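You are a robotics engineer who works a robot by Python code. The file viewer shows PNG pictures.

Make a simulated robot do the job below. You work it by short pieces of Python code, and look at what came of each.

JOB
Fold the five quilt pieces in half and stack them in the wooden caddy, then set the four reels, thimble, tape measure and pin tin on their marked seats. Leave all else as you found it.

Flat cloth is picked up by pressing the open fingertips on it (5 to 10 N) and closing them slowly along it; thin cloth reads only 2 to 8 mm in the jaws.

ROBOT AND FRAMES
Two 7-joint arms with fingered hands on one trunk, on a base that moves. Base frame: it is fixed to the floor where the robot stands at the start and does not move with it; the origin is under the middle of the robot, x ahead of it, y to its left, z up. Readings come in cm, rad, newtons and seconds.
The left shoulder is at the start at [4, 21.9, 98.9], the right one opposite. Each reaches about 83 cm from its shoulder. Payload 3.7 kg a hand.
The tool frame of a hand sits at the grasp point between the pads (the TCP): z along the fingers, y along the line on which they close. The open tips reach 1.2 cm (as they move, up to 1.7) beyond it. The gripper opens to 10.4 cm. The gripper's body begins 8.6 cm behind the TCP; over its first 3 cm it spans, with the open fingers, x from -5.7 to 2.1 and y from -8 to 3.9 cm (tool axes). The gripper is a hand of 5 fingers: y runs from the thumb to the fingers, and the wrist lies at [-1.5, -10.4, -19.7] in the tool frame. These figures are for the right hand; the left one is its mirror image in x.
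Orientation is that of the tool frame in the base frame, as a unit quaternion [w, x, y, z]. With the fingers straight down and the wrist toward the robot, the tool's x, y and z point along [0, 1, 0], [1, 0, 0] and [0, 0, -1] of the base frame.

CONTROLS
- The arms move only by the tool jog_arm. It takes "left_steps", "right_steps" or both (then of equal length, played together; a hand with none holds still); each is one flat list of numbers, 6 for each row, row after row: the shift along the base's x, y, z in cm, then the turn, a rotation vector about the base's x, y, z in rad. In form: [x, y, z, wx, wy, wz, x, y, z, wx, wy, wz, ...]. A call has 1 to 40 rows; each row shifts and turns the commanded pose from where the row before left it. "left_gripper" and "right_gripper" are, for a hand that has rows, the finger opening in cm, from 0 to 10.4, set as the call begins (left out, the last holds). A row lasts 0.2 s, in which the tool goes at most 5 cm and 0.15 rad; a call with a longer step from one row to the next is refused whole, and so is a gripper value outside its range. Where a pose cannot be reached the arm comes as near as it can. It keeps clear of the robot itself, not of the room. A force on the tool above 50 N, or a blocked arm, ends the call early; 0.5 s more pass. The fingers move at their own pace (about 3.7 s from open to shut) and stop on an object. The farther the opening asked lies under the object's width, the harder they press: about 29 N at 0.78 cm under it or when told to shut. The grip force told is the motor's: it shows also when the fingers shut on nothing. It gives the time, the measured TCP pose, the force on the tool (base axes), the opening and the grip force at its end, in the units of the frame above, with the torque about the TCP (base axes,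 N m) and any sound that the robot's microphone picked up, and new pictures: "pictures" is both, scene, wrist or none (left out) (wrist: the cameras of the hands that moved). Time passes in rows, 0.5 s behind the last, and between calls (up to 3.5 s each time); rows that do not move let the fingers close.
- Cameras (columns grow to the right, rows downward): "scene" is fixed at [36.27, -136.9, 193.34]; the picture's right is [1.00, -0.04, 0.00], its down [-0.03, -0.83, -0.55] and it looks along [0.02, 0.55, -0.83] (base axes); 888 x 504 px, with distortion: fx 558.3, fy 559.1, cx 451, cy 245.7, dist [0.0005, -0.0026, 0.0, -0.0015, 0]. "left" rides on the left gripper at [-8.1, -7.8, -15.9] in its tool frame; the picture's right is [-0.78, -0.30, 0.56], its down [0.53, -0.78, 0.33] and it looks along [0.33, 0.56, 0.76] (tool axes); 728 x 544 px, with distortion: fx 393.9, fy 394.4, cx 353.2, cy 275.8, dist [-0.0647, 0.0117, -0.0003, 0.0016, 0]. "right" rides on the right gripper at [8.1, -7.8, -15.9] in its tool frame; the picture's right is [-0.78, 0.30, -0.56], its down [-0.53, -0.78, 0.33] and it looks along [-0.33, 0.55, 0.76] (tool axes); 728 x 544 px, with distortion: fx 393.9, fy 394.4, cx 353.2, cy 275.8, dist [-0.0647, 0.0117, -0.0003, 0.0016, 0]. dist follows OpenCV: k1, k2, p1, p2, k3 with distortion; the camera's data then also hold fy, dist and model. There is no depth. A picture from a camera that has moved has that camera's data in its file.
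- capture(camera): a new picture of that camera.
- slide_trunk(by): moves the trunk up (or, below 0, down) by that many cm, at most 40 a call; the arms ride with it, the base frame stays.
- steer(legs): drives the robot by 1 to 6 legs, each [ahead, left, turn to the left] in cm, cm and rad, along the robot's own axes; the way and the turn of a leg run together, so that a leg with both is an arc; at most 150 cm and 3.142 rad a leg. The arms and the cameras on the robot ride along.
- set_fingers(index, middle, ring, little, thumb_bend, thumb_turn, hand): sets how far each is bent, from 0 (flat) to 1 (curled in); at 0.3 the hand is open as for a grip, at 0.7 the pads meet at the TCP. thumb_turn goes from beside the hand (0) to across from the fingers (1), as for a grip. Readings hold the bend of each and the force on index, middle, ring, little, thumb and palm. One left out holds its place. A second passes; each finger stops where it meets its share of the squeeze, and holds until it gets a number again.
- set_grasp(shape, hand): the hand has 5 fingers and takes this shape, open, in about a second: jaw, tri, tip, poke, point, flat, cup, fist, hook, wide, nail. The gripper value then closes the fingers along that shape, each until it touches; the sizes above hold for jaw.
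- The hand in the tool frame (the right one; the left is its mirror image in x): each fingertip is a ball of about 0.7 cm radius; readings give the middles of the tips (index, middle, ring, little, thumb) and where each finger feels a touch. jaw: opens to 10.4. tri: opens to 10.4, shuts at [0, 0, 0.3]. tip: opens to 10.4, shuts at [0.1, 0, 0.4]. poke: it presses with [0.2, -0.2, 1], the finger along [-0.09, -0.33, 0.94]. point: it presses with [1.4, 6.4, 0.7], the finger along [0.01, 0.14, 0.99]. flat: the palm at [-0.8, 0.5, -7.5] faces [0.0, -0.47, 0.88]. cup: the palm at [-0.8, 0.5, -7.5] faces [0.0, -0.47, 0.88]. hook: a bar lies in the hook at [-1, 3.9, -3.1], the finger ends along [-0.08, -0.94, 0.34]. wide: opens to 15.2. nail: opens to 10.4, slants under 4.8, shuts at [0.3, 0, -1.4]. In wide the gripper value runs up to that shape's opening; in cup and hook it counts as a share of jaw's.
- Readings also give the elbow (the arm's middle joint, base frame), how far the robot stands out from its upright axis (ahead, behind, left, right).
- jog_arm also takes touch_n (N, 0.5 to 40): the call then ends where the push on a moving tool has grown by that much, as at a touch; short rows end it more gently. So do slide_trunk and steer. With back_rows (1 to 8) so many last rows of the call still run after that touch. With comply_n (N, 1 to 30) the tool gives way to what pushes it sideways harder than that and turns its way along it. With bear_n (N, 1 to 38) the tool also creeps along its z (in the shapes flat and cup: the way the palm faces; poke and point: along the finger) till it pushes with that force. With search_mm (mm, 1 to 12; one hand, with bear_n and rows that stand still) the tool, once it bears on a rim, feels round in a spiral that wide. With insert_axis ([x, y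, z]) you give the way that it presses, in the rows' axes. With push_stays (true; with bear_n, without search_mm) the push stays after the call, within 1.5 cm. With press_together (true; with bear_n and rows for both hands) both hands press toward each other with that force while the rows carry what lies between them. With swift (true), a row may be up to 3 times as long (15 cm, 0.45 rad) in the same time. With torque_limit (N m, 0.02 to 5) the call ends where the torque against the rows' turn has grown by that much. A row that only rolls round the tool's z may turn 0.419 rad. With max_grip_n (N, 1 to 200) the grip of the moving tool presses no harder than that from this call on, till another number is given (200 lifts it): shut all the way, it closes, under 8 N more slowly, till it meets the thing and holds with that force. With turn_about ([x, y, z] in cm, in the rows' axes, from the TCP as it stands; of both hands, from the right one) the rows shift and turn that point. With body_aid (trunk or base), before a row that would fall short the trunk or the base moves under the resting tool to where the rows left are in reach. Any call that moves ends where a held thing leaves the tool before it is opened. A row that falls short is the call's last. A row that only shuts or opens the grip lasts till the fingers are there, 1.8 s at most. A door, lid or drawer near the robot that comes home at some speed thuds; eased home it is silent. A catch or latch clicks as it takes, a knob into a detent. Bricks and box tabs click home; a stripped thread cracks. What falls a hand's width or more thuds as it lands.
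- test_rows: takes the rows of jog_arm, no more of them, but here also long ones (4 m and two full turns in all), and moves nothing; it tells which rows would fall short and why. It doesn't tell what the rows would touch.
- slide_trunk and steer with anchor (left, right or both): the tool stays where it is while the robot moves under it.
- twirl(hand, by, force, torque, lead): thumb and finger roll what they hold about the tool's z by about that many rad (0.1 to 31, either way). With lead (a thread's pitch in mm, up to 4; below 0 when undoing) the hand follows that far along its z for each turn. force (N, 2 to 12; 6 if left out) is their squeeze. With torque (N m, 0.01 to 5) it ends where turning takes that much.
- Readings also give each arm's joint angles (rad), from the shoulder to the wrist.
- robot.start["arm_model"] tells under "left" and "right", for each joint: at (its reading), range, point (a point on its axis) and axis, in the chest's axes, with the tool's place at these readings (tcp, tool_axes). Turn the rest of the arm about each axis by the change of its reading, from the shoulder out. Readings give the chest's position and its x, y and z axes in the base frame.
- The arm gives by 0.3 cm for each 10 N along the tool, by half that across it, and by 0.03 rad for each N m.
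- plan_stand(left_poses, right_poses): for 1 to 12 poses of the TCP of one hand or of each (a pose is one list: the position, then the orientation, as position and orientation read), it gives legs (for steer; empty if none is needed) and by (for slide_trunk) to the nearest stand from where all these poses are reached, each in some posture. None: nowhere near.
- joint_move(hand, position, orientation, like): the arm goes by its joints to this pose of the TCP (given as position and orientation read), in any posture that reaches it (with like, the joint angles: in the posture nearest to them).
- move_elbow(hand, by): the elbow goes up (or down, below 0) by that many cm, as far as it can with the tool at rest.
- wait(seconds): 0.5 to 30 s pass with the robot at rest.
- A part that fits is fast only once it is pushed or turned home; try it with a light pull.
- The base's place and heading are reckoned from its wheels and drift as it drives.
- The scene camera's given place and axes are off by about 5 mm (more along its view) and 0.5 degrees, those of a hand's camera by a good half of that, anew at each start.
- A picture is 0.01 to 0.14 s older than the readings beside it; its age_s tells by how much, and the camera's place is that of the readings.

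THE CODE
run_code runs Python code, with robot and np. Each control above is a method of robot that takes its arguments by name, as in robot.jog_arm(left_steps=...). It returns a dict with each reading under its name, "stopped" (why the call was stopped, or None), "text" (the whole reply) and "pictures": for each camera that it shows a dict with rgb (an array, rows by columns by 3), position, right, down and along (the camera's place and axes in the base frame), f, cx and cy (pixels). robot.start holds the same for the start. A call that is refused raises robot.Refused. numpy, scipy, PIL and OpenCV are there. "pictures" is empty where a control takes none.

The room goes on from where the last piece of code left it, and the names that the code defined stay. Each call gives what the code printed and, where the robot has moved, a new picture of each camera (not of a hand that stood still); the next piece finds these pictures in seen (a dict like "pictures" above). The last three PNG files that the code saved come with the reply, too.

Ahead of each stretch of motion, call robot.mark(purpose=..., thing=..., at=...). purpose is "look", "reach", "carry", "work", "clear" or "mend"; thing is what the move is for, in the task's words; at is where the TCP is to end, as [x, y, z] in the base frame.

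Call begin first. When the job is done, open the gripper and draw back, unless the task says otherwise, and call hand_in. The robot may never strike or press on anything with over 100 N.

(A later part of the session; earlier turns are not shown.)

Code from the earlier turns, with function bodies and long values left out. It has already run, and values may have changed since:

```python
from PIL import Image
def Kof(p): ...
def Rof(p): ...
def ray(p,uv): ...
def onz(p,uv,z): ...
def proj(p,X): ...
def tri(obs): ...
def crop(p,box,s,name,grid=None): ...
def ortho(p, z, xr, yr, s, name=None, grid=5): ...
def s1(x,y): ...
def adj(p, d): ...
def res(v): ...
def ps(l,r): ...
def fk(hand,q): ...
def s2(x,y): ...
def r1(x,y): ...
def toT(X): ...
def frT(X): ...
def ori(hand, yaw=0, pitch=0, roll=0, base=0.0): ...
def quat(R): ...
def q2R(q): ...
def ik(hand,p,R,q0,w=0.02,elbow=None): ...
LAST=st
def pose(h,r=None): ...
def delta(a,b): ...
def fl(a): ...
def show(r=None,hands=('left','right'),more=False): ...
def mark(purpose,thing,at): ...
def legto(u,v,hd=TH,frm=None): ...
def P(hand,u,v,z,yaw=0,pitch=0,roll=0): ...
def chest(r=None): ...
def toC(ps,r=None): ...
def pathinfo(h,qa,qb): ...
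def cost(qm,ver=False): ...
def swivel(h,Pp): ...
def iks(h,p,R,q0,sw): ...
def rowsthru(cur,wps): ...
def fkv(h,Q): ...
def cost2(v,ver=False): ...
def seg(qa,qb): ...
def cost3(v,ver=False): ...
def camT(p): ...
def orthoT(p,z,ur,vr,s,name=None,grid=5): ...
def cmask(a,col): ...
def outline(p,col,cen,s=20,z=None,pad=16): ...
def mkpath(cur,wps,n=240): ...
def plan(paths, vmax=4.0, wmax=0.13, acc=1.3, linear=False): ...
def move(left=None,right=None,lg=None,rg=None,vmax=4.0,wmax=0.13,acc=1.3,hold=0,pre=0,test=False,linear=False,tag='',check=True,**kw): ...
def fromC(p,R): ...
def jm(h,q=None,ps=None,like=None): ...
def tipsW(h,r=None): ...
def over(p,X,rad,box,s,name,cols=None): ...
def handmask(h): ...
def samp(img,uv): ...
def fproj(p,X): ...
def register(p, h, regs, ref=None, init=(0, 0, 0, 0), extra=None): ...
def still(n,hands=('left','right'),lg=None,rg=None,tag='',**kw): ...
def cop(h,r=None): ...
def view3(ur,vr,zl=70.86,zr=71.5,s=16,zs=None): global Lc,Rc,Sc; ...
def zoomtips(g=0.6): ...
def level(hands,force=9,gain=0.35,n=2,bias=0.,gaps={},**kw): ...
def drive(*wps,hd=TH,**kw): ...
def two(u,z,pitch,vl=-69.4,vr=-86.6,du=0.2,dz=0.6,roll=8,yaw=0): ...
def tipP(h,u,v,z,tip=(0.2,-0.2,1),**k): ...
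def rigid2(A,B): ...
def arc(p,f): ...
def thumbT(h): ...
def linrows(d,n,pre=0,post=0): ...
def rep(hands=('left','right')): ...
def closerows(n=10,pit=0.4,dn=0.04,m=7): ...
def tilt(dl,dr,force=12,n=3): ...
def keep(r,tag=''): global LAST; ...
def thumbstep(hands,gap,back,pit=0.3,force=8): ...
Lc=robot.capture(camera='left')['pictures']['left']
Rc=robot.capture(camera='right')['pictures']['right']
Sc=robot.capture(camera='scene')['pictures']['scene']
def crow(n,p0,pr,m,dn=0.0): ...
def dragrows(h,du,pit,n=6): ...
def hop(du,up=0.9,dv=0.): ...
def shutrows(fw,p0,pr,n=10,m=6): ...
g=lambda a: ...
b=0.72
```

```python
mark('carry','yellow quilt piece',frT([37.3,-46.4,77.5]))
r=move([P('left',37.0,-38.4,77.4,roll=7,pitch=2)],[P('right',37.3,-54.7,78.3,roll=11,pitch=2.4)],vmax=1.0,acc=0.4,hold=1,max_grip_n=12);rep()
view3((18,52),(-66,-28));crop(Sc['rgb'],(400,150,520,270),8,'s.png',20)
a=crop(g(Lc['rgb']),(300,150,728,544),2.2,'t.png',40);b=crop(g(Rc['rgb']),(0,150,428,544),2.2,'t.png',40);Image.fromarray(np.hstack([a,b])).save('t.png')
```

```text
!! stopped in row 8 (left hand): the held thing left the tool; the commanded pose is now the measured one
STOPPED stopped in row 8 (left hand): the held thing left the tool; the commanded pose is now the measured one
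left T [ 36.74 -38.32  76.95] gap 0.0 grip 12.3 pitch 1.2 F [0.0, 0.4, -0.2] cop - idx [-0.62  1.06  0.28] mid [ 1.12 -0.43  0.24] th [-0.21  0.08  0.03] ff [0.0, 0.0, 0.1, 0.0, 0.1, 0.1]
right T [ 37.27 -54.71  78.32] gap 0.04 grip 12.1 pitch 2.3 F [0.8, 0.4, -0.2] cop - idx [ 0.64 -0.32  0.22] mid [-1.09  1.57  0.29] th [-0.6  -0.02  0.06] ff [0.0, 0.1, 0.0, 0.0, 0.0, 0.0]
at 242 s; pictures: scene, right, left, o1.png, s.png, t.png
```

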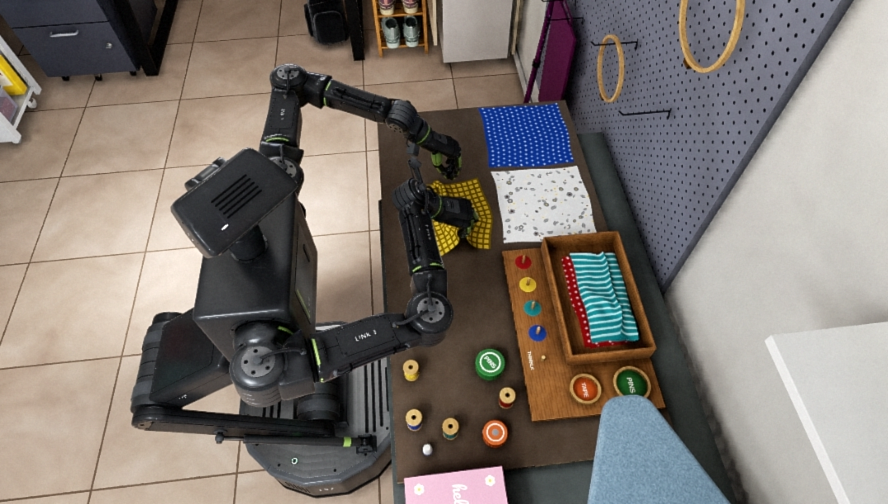

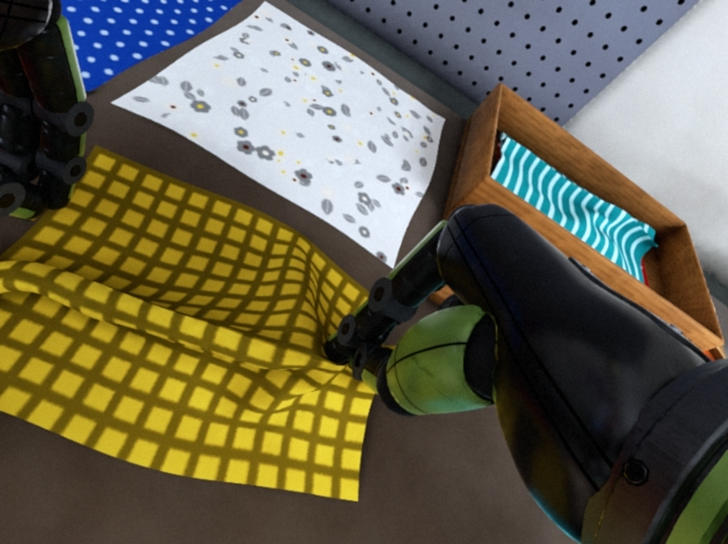

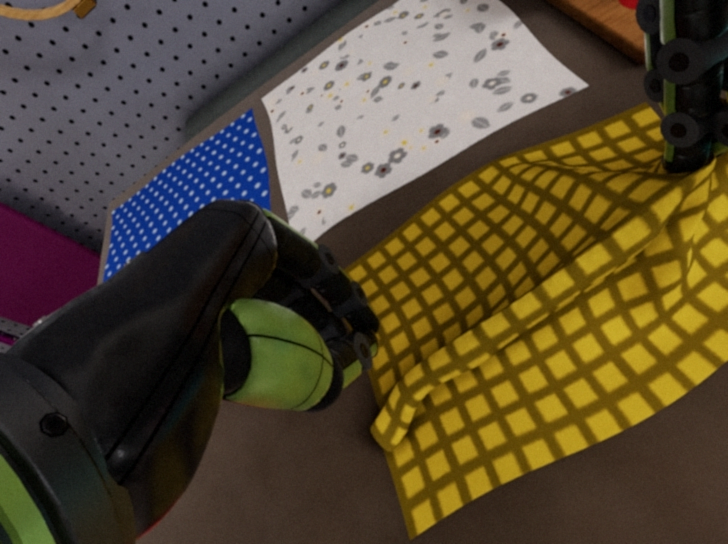

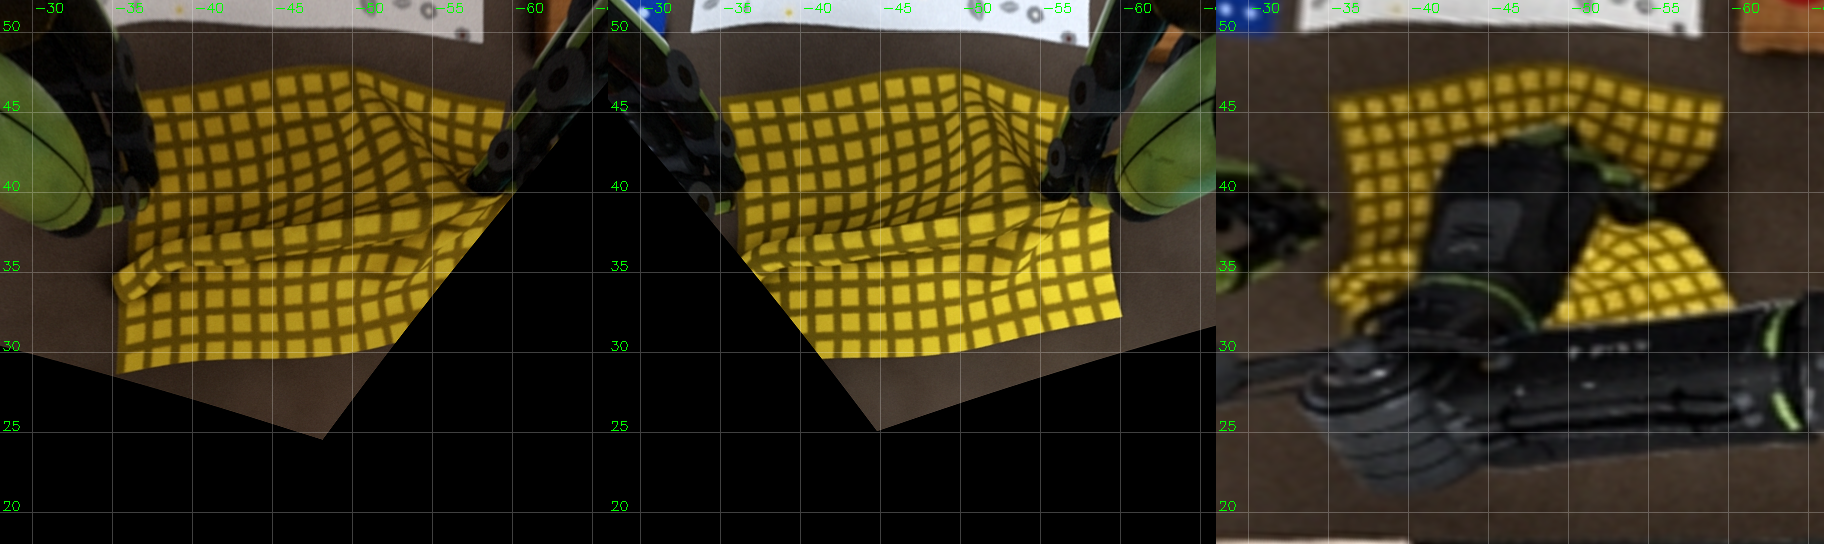

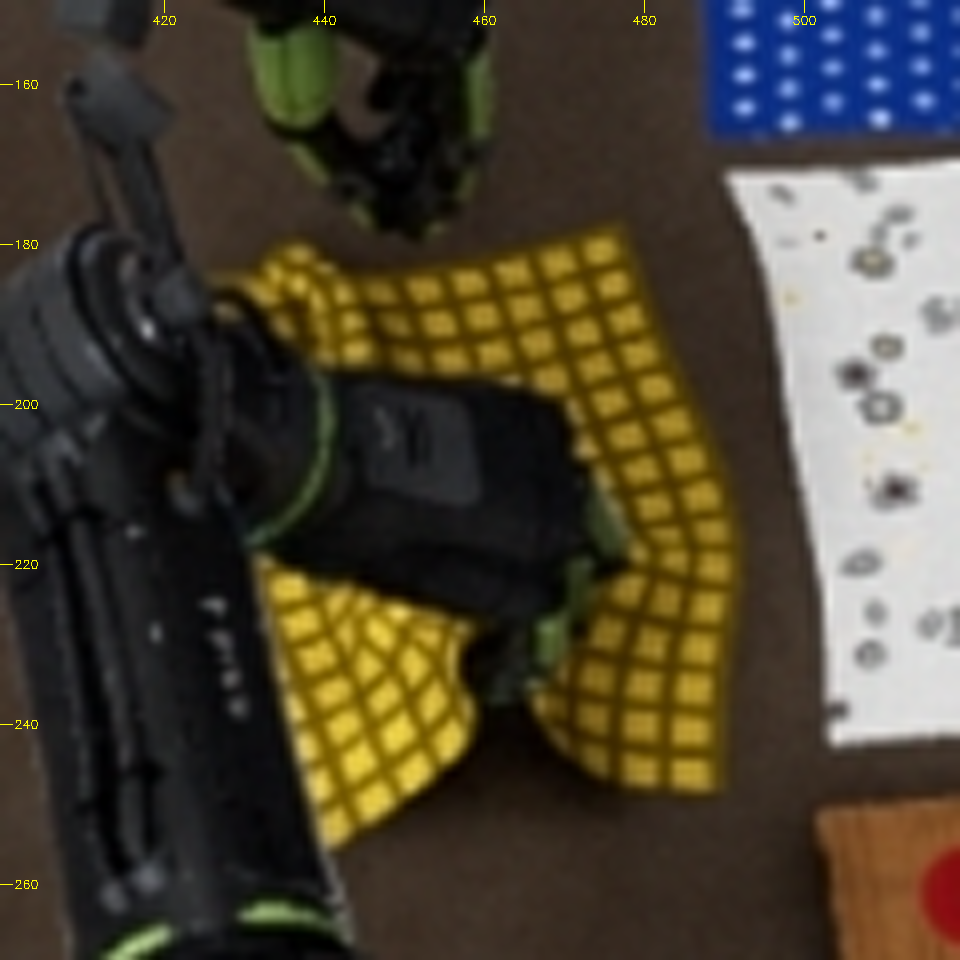

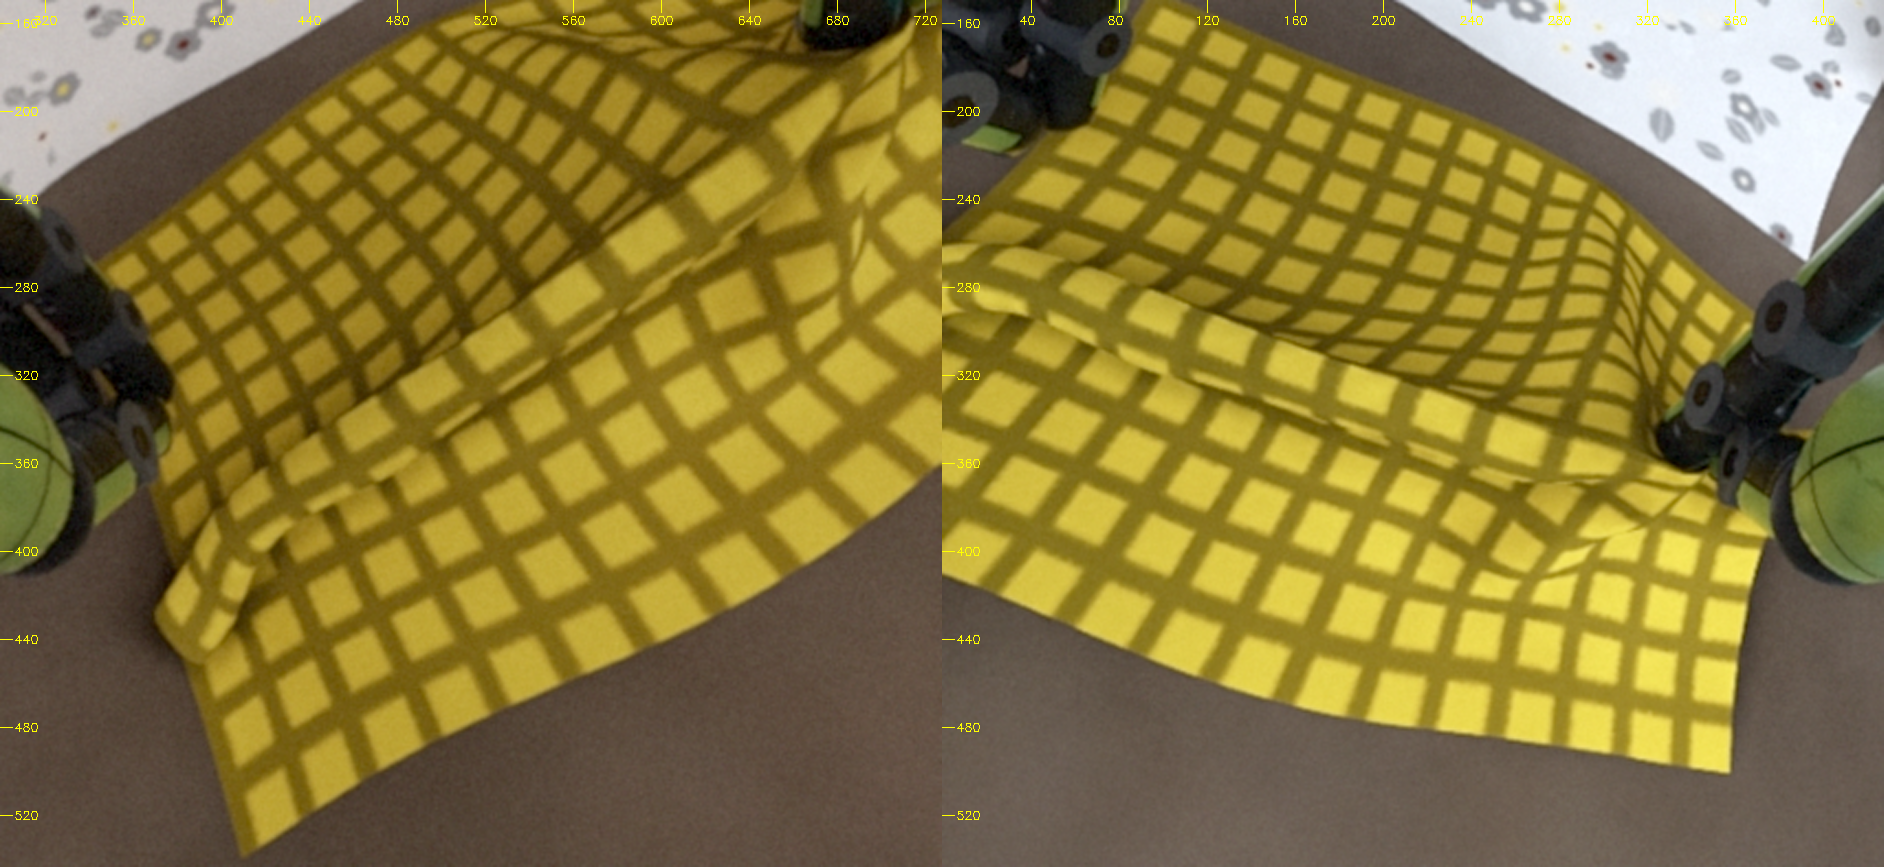

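```python
mark('mend','yellow quilt piece',frT([37.7,-39.4,72.3]))
r=move([P('left',36.3,-39.3,76.9,roll=5,pitch=0)],lg=5.0,vmax=0.5,acc=0.3,hold=5)
r=move([P('left',36.3,-39.4,73.0,roll=5,pitch=0)],vmax=1.5,acc=0.6)
rep(['left'])
view3((18,52),(-66,-28));zoomtips();crop(Sc['rgb'],(400,150,520,270),8,'s.png',20)
```

```text
left T [ 36.23 -39.48  72.99] gap 4.91 grip 0.1 pitch -0.0 F [-0.2, 0.3, 0.2] cop - idx [-0.56  3.23  0.42] mid [1.09 3.31 0.39] th [ 0.01 -3.32  0.28] ff [0.1, 0.1, 0.1, 0.0, 0.0, 0.0]
at 245 s; pictures: scene, left, o1.png, t.png, s.png
```

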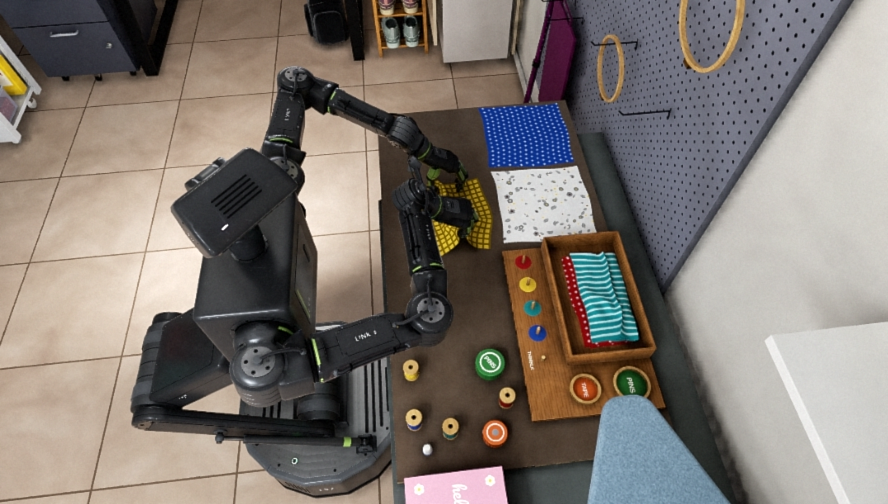

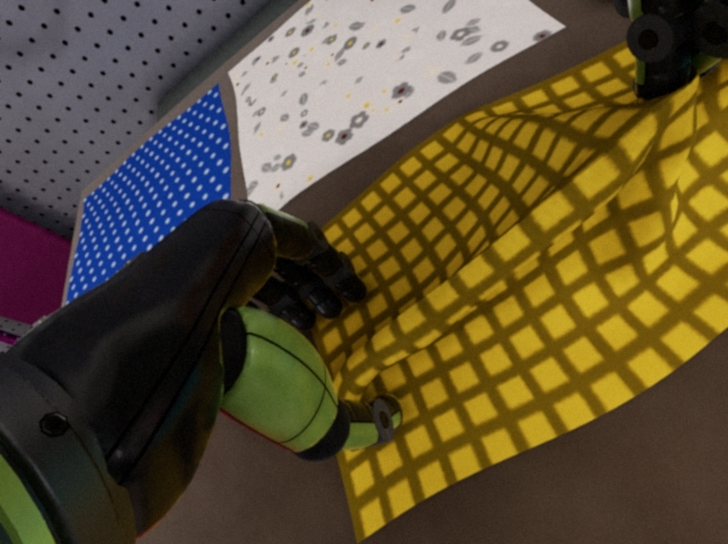

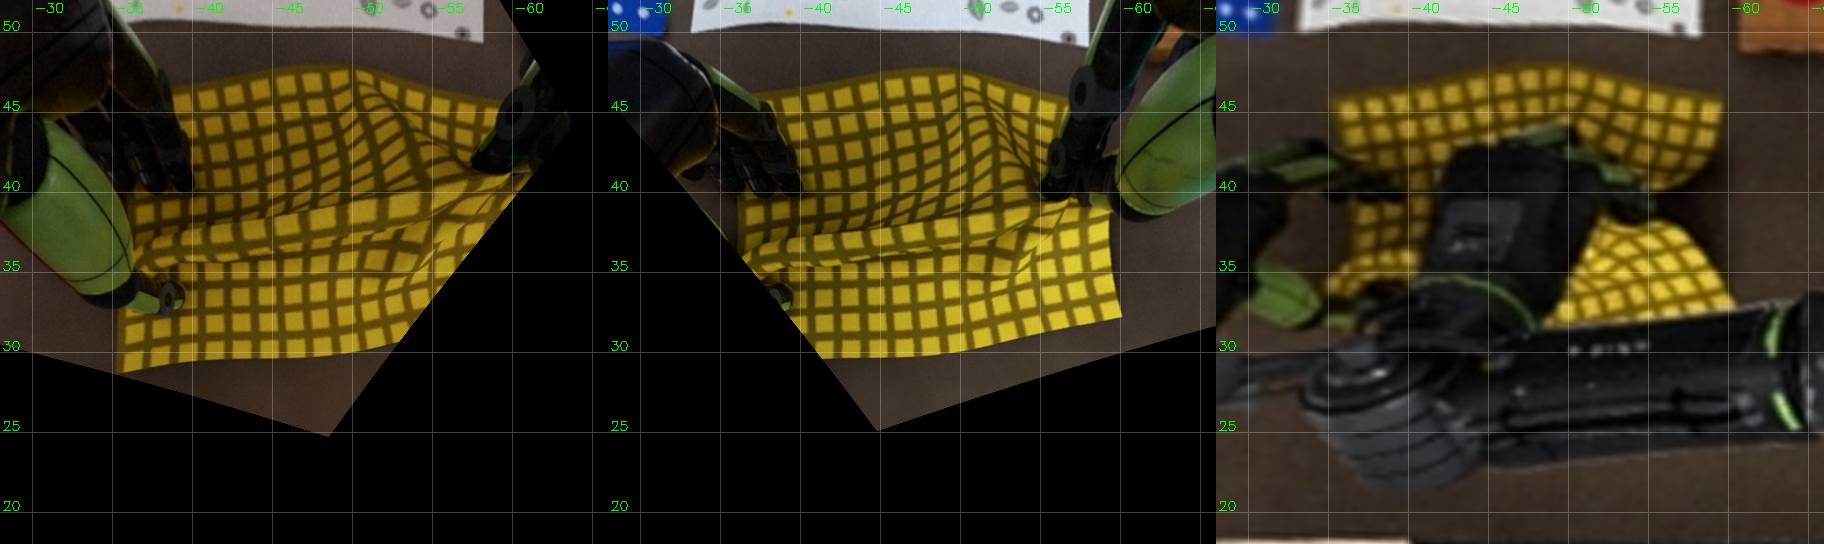

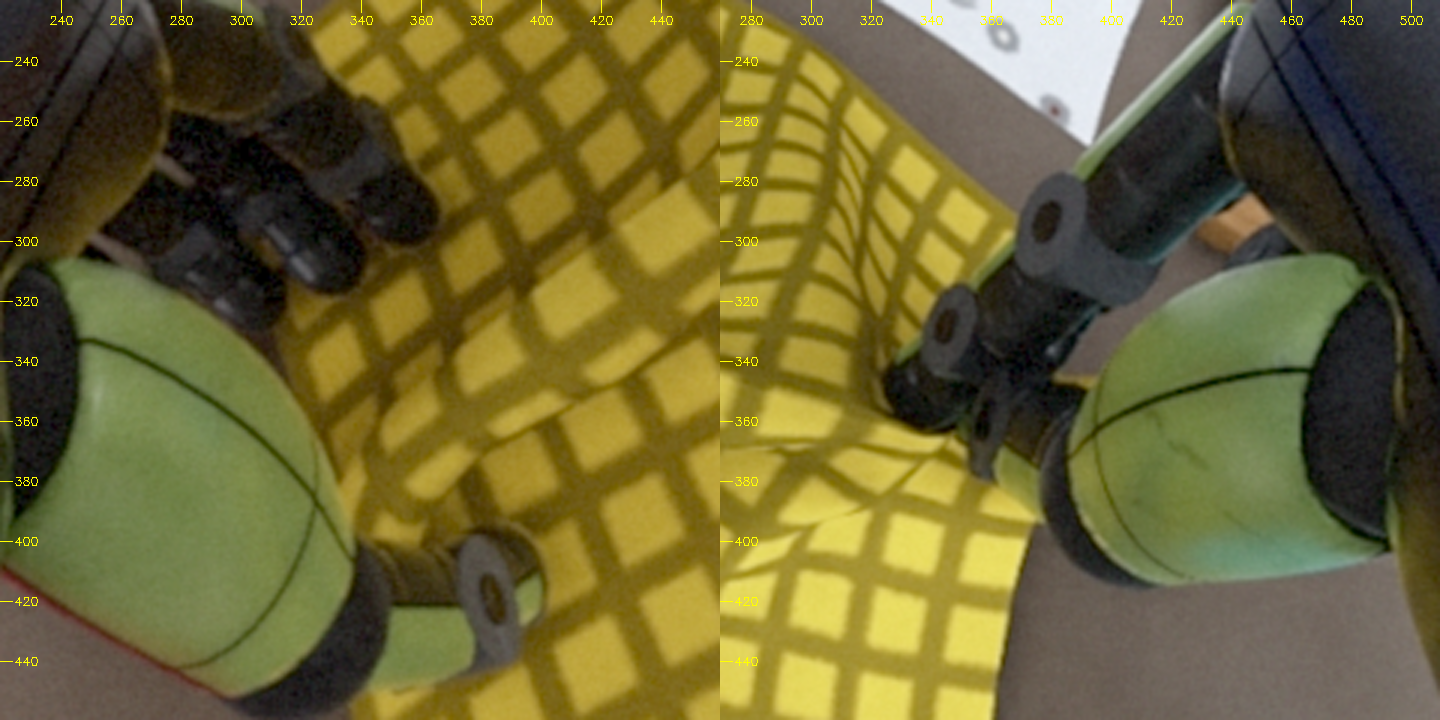

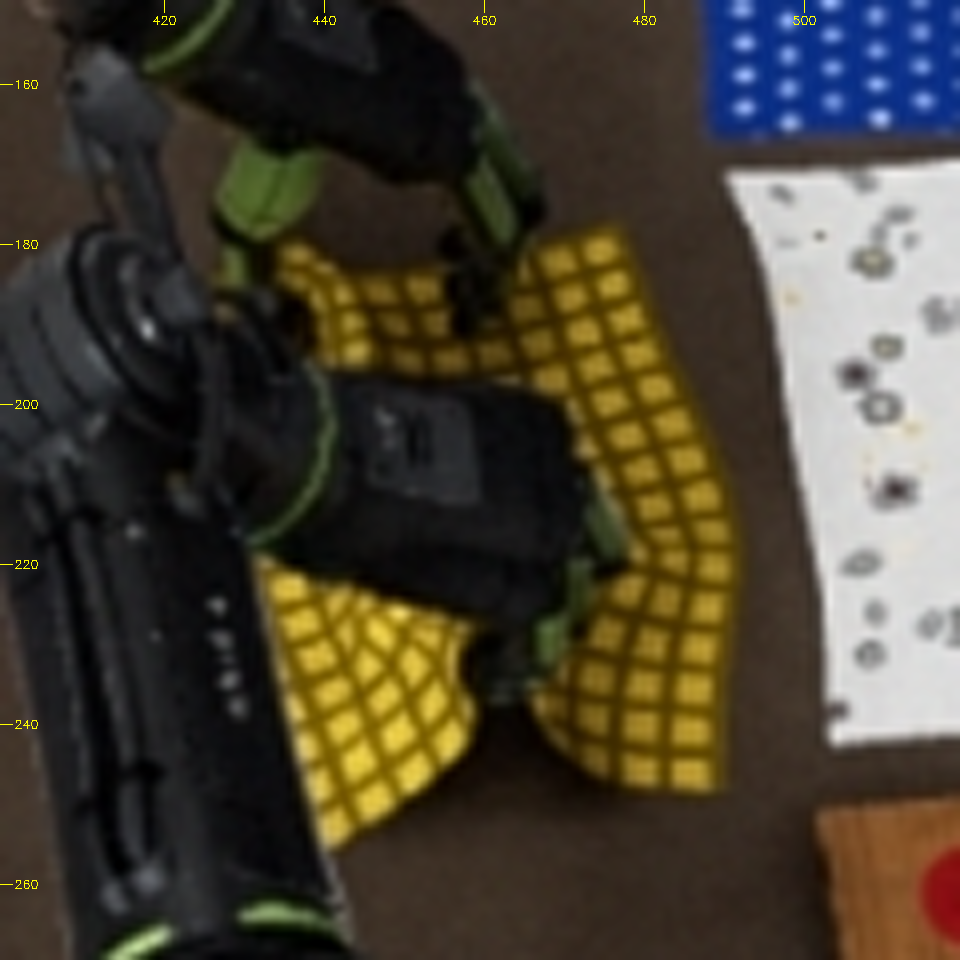

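```python
r=move([P('left',36.25,-39.4,72.5,roll=5,pitch=0)],[P('right',37.3,-55.2,74.8,roll=11,pitch=2.4)],vmax=1.2,acc=0.5)
r=still(3,['left'],bear_n=9);rep(['left'])
rows=np.zeros((13,6));rows[:11,:3]=frT([-0.9/11,0,0])
r=keep(robot.jog_arm(left_steps=fl(rows),left_gripper=10.4,bear_n=8));rep()
view3((18,52),(-66,-28));crop(Sc['rgb'],(400,150,520,270),8,'s.png',20)
```

```text
left T [ 36.33 -39.42  72.24] gap 4.95 grip 0.1 pitch 0.3 F [-0.3, 1.3, 9.3] cop [-0.52 -0.24] idx [-0.56  3.23  0.42] mid [1.07 3.16 0.25] th [ 0.01 -3.32  0.28] ff [0.0, 1.6, 0.0, 0.0, 0.0, 0.0]
left T [ 35.68 -39.5   72.19] gap 9.32 grip 0.0 pitch 1.1 F [3.3, 0.6, 8.1] cop [2.77 0.58] idx [-0.6   5.83  0.39] mid [1.02 5.83 0.45] th [-0.13 -5.48  0.2 ] ff [0.0, 4.0, 0.0, 0.0, 0.1, 0.0]
right T [ 37.23 -55.22  74.86] gap 0.04 grip 12.5 pitch 2.3 F [0.4, 0.8, 0.1] cop - idx [ 0.64 -0.32  0.22] mid [-1.09  1.57  0.29] th [-0.6  -0.02  0.06] ff [0.1, 0.1, 0.1, 0.1, 0.0, 0.0]
at 253 s; pictures: scene, right, left, o1.png, s.png
```

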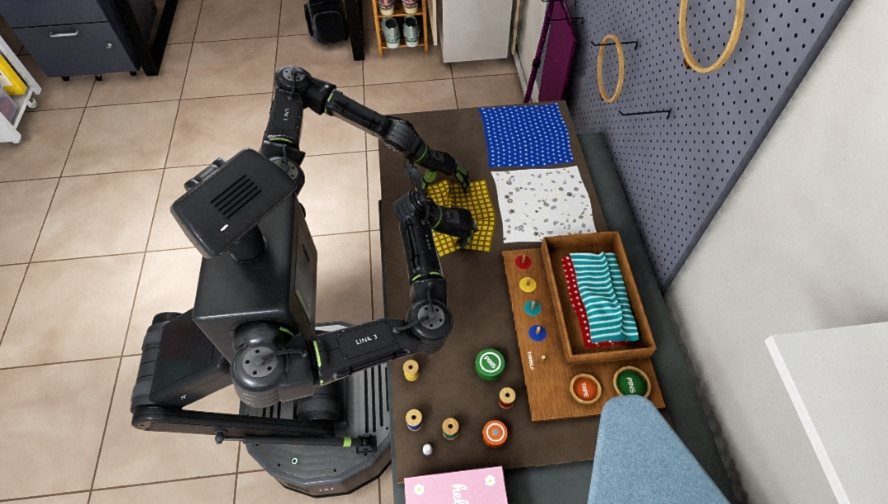

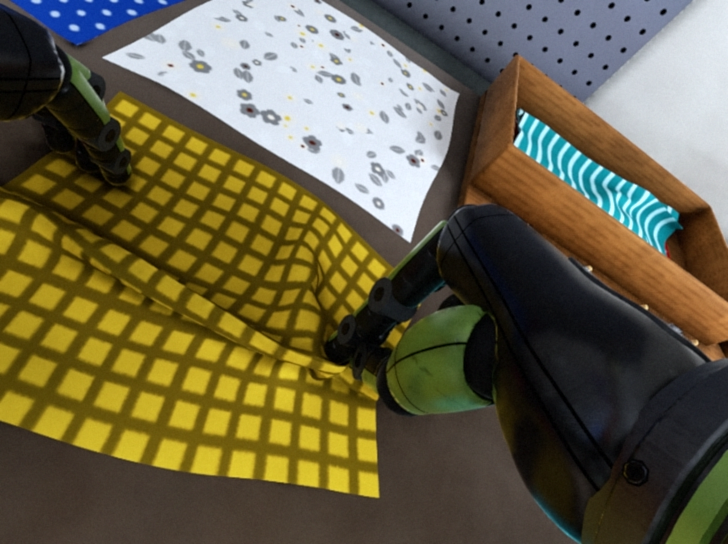

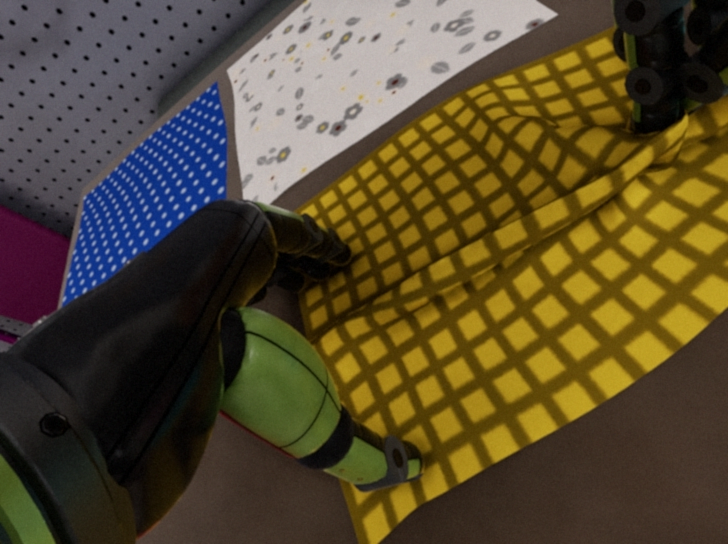

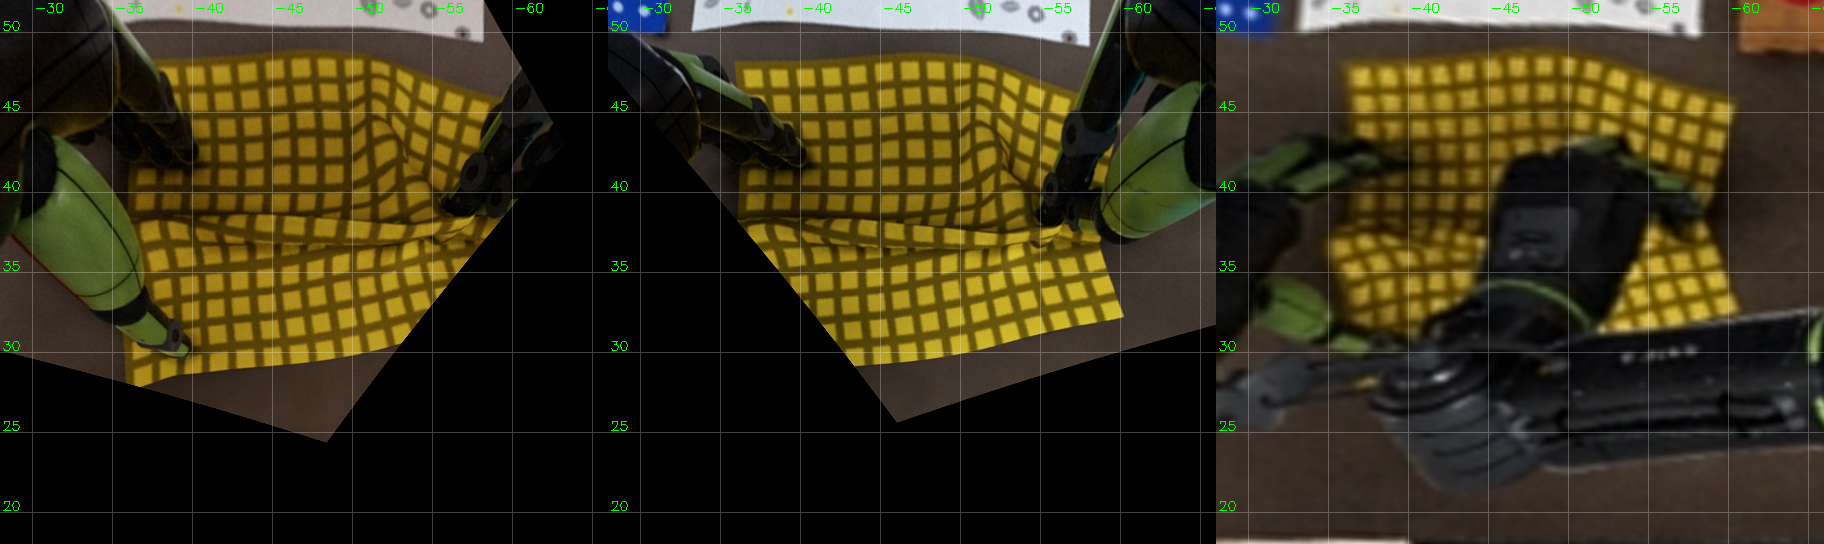

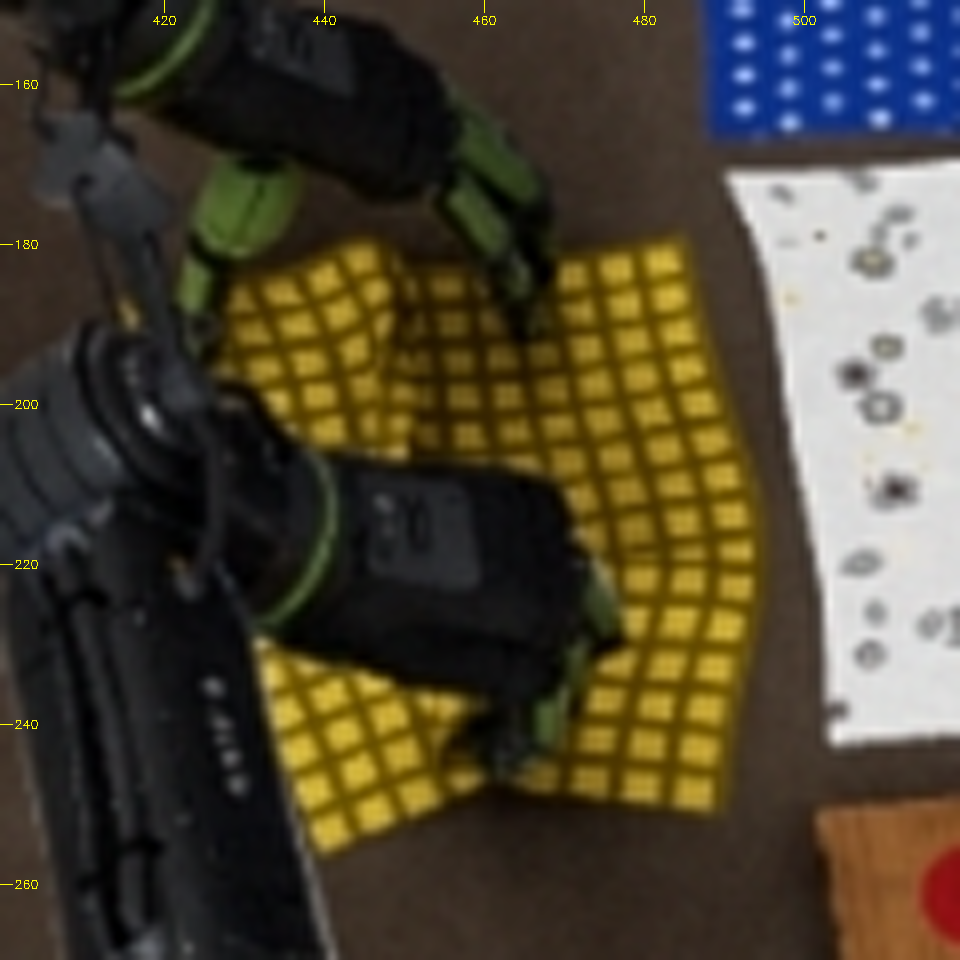

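```python
def thP(h,u,v,z,y=-5.45,**k): return tipP(h,u,v,z,tip=(0,y,0.22),**k)
zl,zr=70.9+0.95,71.45+0.95
print(thumbT('left'),toT(tipsW('left')[1]))
WL=[thP('left',30.2,-39.5,zl,roll=7,pitch=11),thP('left',30.2,-39.5,zl,roll=7,pitch=11),thP('left',23.9,-39.0,zl,roll=7,pitch=11)]
WR=[P('right',40.6,-55.2,75,roll=10,pitch=8),thP('right',35.0,-55.7,zr,roll=8,pitch=12),thP('right',24.5,-56.2,zr,roll=8,pitch=12)]
move(WL,WR,test=True)
```

```text
[ 30.21 -39.63  71.89] [ 41.52 -38.54  71.77]
7 rows: every row is in reach
left fingertips at the last pose, as now bent (base frame): [[37.4, -37.0, 73.4], [37.4, -35.3, 73.1], [37.2, -33.6, 73.2], [36.5, -32.0, 74.8], [25.8, -37.3, 71.5]]
right fingertips at the last pose, as now bent (base frame): [[33.3, -53.2, 73.5], [35.4, -54.8, 73.6], [34.2, -56.7, 73.4], [34.3, -58.2, 74.4], [33.8, -54.5, 73.6]]
at 255 s; pictures: scene, left
```

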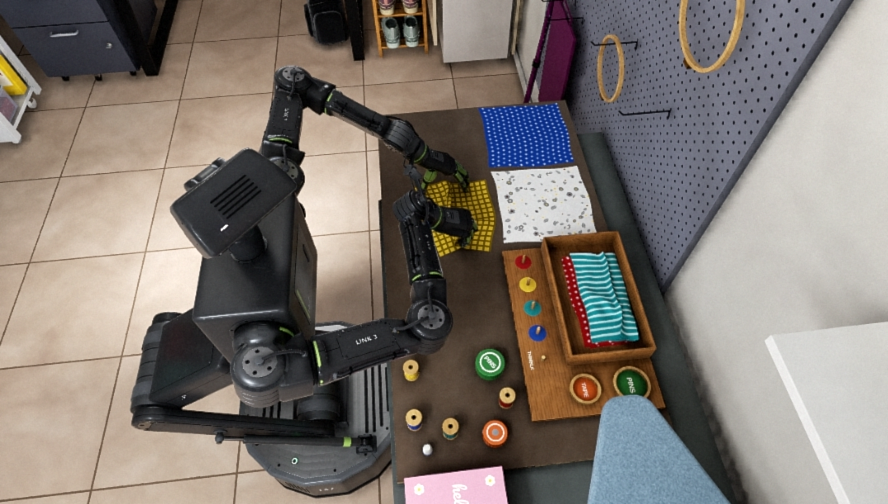

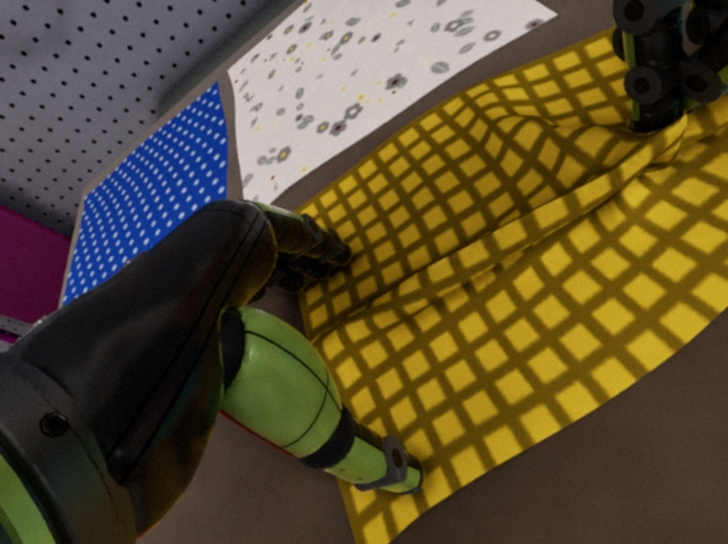

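```python
mark('mend','yellow quilt piece',frT([40.4,-55.6,74]))
r=move(right=[P('right',40.4,-55.2,75.2,roll=10,pitch=9)],vmax=1.2,acc=0.6);rep()
tl=np.array(LAST['left_fingertips'][4]);print(tl)
a=thP('right',35.0,-55.7,zr+2.0,y=-4.7,roll=9,pitch=13)
r=move(right=[a],rg=8.0,vmax=0.5,acc=0.3,hold=9);rep()
view3((18,52),(-66,-28))
```

```text
left T [ 35.56 -39.49  72.13] gap 9.4 grip 0.1 pitch 1.1 F [0.6, 0.3, 7.2] cop [5.79 0.65] idx [-0.6   5.83  0.39] mid [1.09 5.88 0.38] th [-0.01 -5.88  0.09] ff [0.0, 4.5, 0.0, 0.1, 0.0, 0.0]
right T [ 40.42 -55.21  75.19] gap 0.04 grip 11.6 pitch 8.8 F [0.4, 0.7, 0.0] cop - idx [ 0.64 -0.32  0.22] mid [-1.09  1.57  0.29] th [-0.6  -0.02  0.06] ff [0.0, 0.0, 0.0, 0.0, 0.0, 0.1]
[-0.01 -5.88  0.09]
left T [ 35.56 -39.52  72.14] gap 9.4 grip 0.0 pitch 1.1 F [0.9, 0.1, 7.0] cop [5.44 0.16] idx [-0.6   5.83  0.39] mid [1.09 5.88 0.38] th [-0.01 -5.88  0.09] ff [0.1, 4.3, 0.0, 0.0, 0.1, 0.1]
right T [ 39.51 -55.74  75.69] gap 8.03 grip 0.0 pitch 12.9 F [0.4, 0.4, 0.0] cop - idx [0.59 4.71 0.39] mid [-1.09  4.67  0.41] th [ 0.01 -4.74  0.34] ff [0.1, 0.0, 0.1, 0.0, 0.0, 0.0]
at 262 s; pictures: scene, right, o1.png
```

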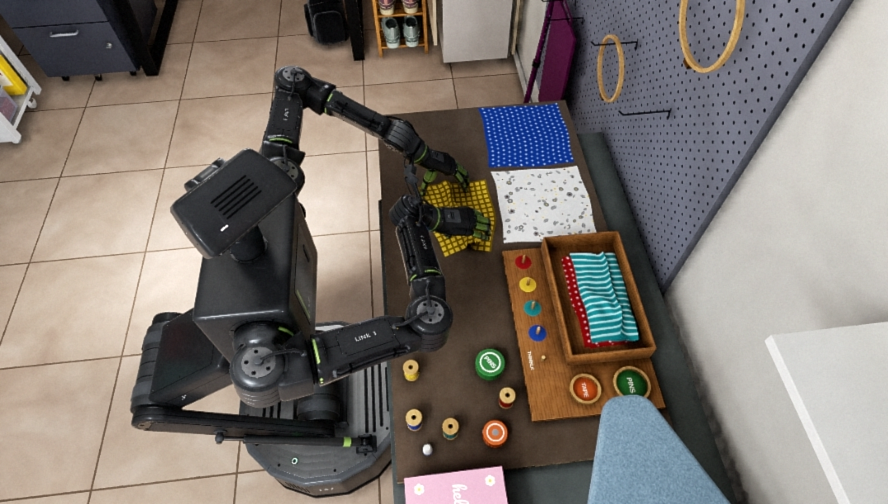

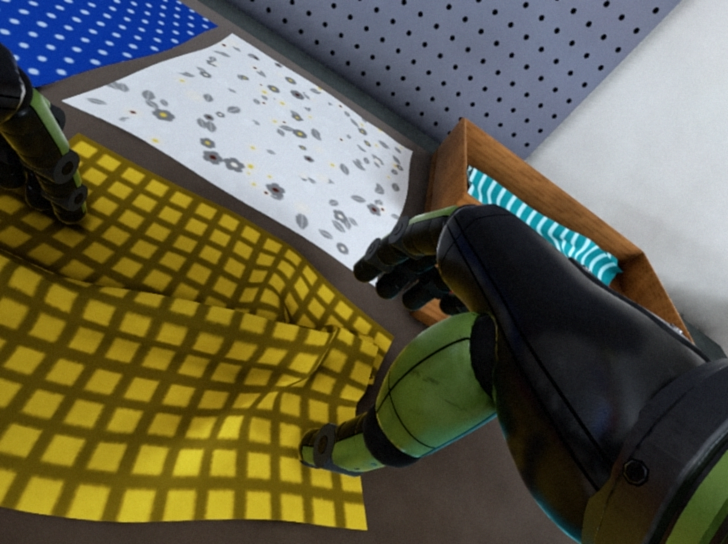

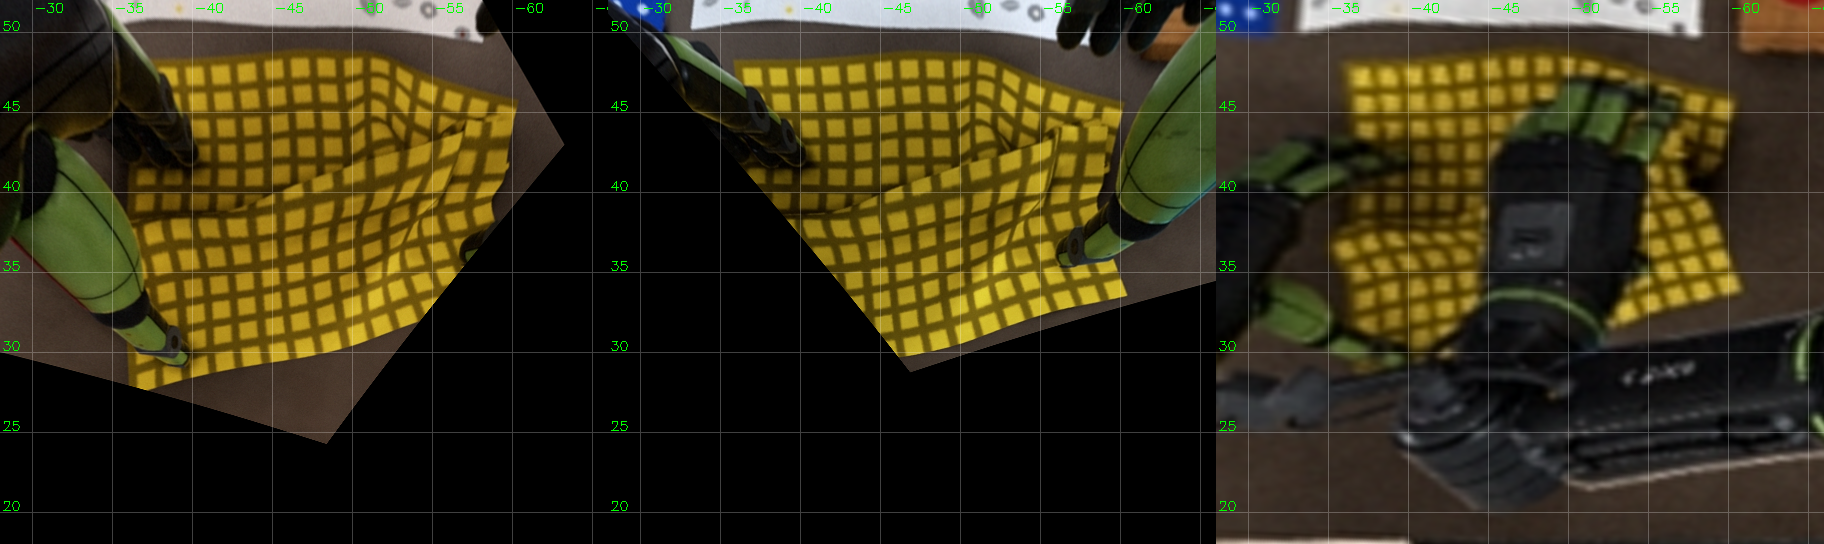

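```python
r=move([thP('left',29.9,-39.6,71.75,y=-5.9,roll=6,pitch=3.5)],[thP('right',35.0,-55.7,zr+0.1,y=-4.7,roll=9,pitch=13)],vmax=0.9,acc=0.5)
r=still(3,bear_n=5);rep();print(thumbT('left'),thumbT('right'))
def thumbpath(h,pts):
    tp=np.array(LAST[h+'_fingertips'][4]);z=thumbT(h)[2];out=[pose(h)]
    for (u,v,pit,roll) in pts:
        p,R=P(h,u,v,z,pitch=pit,roll=roll);out.append((p-R@tp,R))
    return fl(np.array([delta(out[i],out[i+1]) for i in range(len(out)-1)]+[[0]*6]))
n=14;t=np.arange(1,n+1)/n;e=0.5-0.5*np.cos(np.pi*t);e=0.6*t+0.4*e
tl=np.clip((t-0.42)/0.58,0,1);el=0.6*tl+0.4*(0.5-0.5*np.cos(np.pi*tl))
L=[(29.9-6.2*el[i],-39.6+0.2*el[i],3.5+7.5*min(1,t[i]/0.7),6) for i in range(n)]
R_=[(35-11.8*e[i],-55.7-1.0*min(1,e[i]*2),13,9) for i in range(n)]
r=keep(robot.jog_arm(left_steps=thumbpath('left',L),right_steps=thumbpath('right',R_),bear_n=5));rep();print(thumbT('left'),thumbT('right'))
view3((16,52),(-66,-28))
```

```text
left T [ 35.52 -39.6   72.13] gap 9.09 grip 0.1 pitch 1.8 F [-1.3, 0.8, 3.8] cop [-7.28 -0.52] idx [-0.6   5.83  0.39] mid [1.1  5.85 0.39] th [ 0.04 -5.75  0.11] ff [0.0, 0.0, 0.1, 0.0, 0.1, 0.1]
right T [ 39.54 -55.71  73.78] gap 7.88 grip 0.0 pitch 12.5 F [-0.3, -0.4, 4.9] cop [-5.33 -1.15] idx [0.59 4.71 0.39] mid [-1.09  4.67  0.41] th [ 0.01 -4.74  0.34] ff [0.0, 0.1, 0.1, 0.0, 1.1, 0.0]
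[ 29.78 -39.61  71.84] [ 35.   -55.66  72.4 ]
left T [ 29.44 -39.54  73.17] gap 8.89 grip 0.1 pitch 10.9 F [4.4, 0.2, 10.4] cop [-4.67 -0.17] idx [-0.6   5.83  0.39] mid [1.1  5.85 0.39] th [-0.27 -4.62  0.29] ff [0.0, 0.0, 0.0, 0.0, 0.0, 0.1]
right T [ 27.86 -56.72  73.61] gap 7.72 grip 0.1 pitch 12.4 F [3.3, -0.2, 7.4] cop [-4.41 -1.14] idx [0.59 4.71 0.39] mid [-1.09  4.67  0.41] th [-0.05 -4.71  0.23] ff [0.0, 0.0, 0.1, 0.0, 4.3, 0.0]
[ 24.96 -39.84  72.04] [ 23.32 -56.73  72.35]
at 273 s; pictures: scene, right, left, o1.png
```

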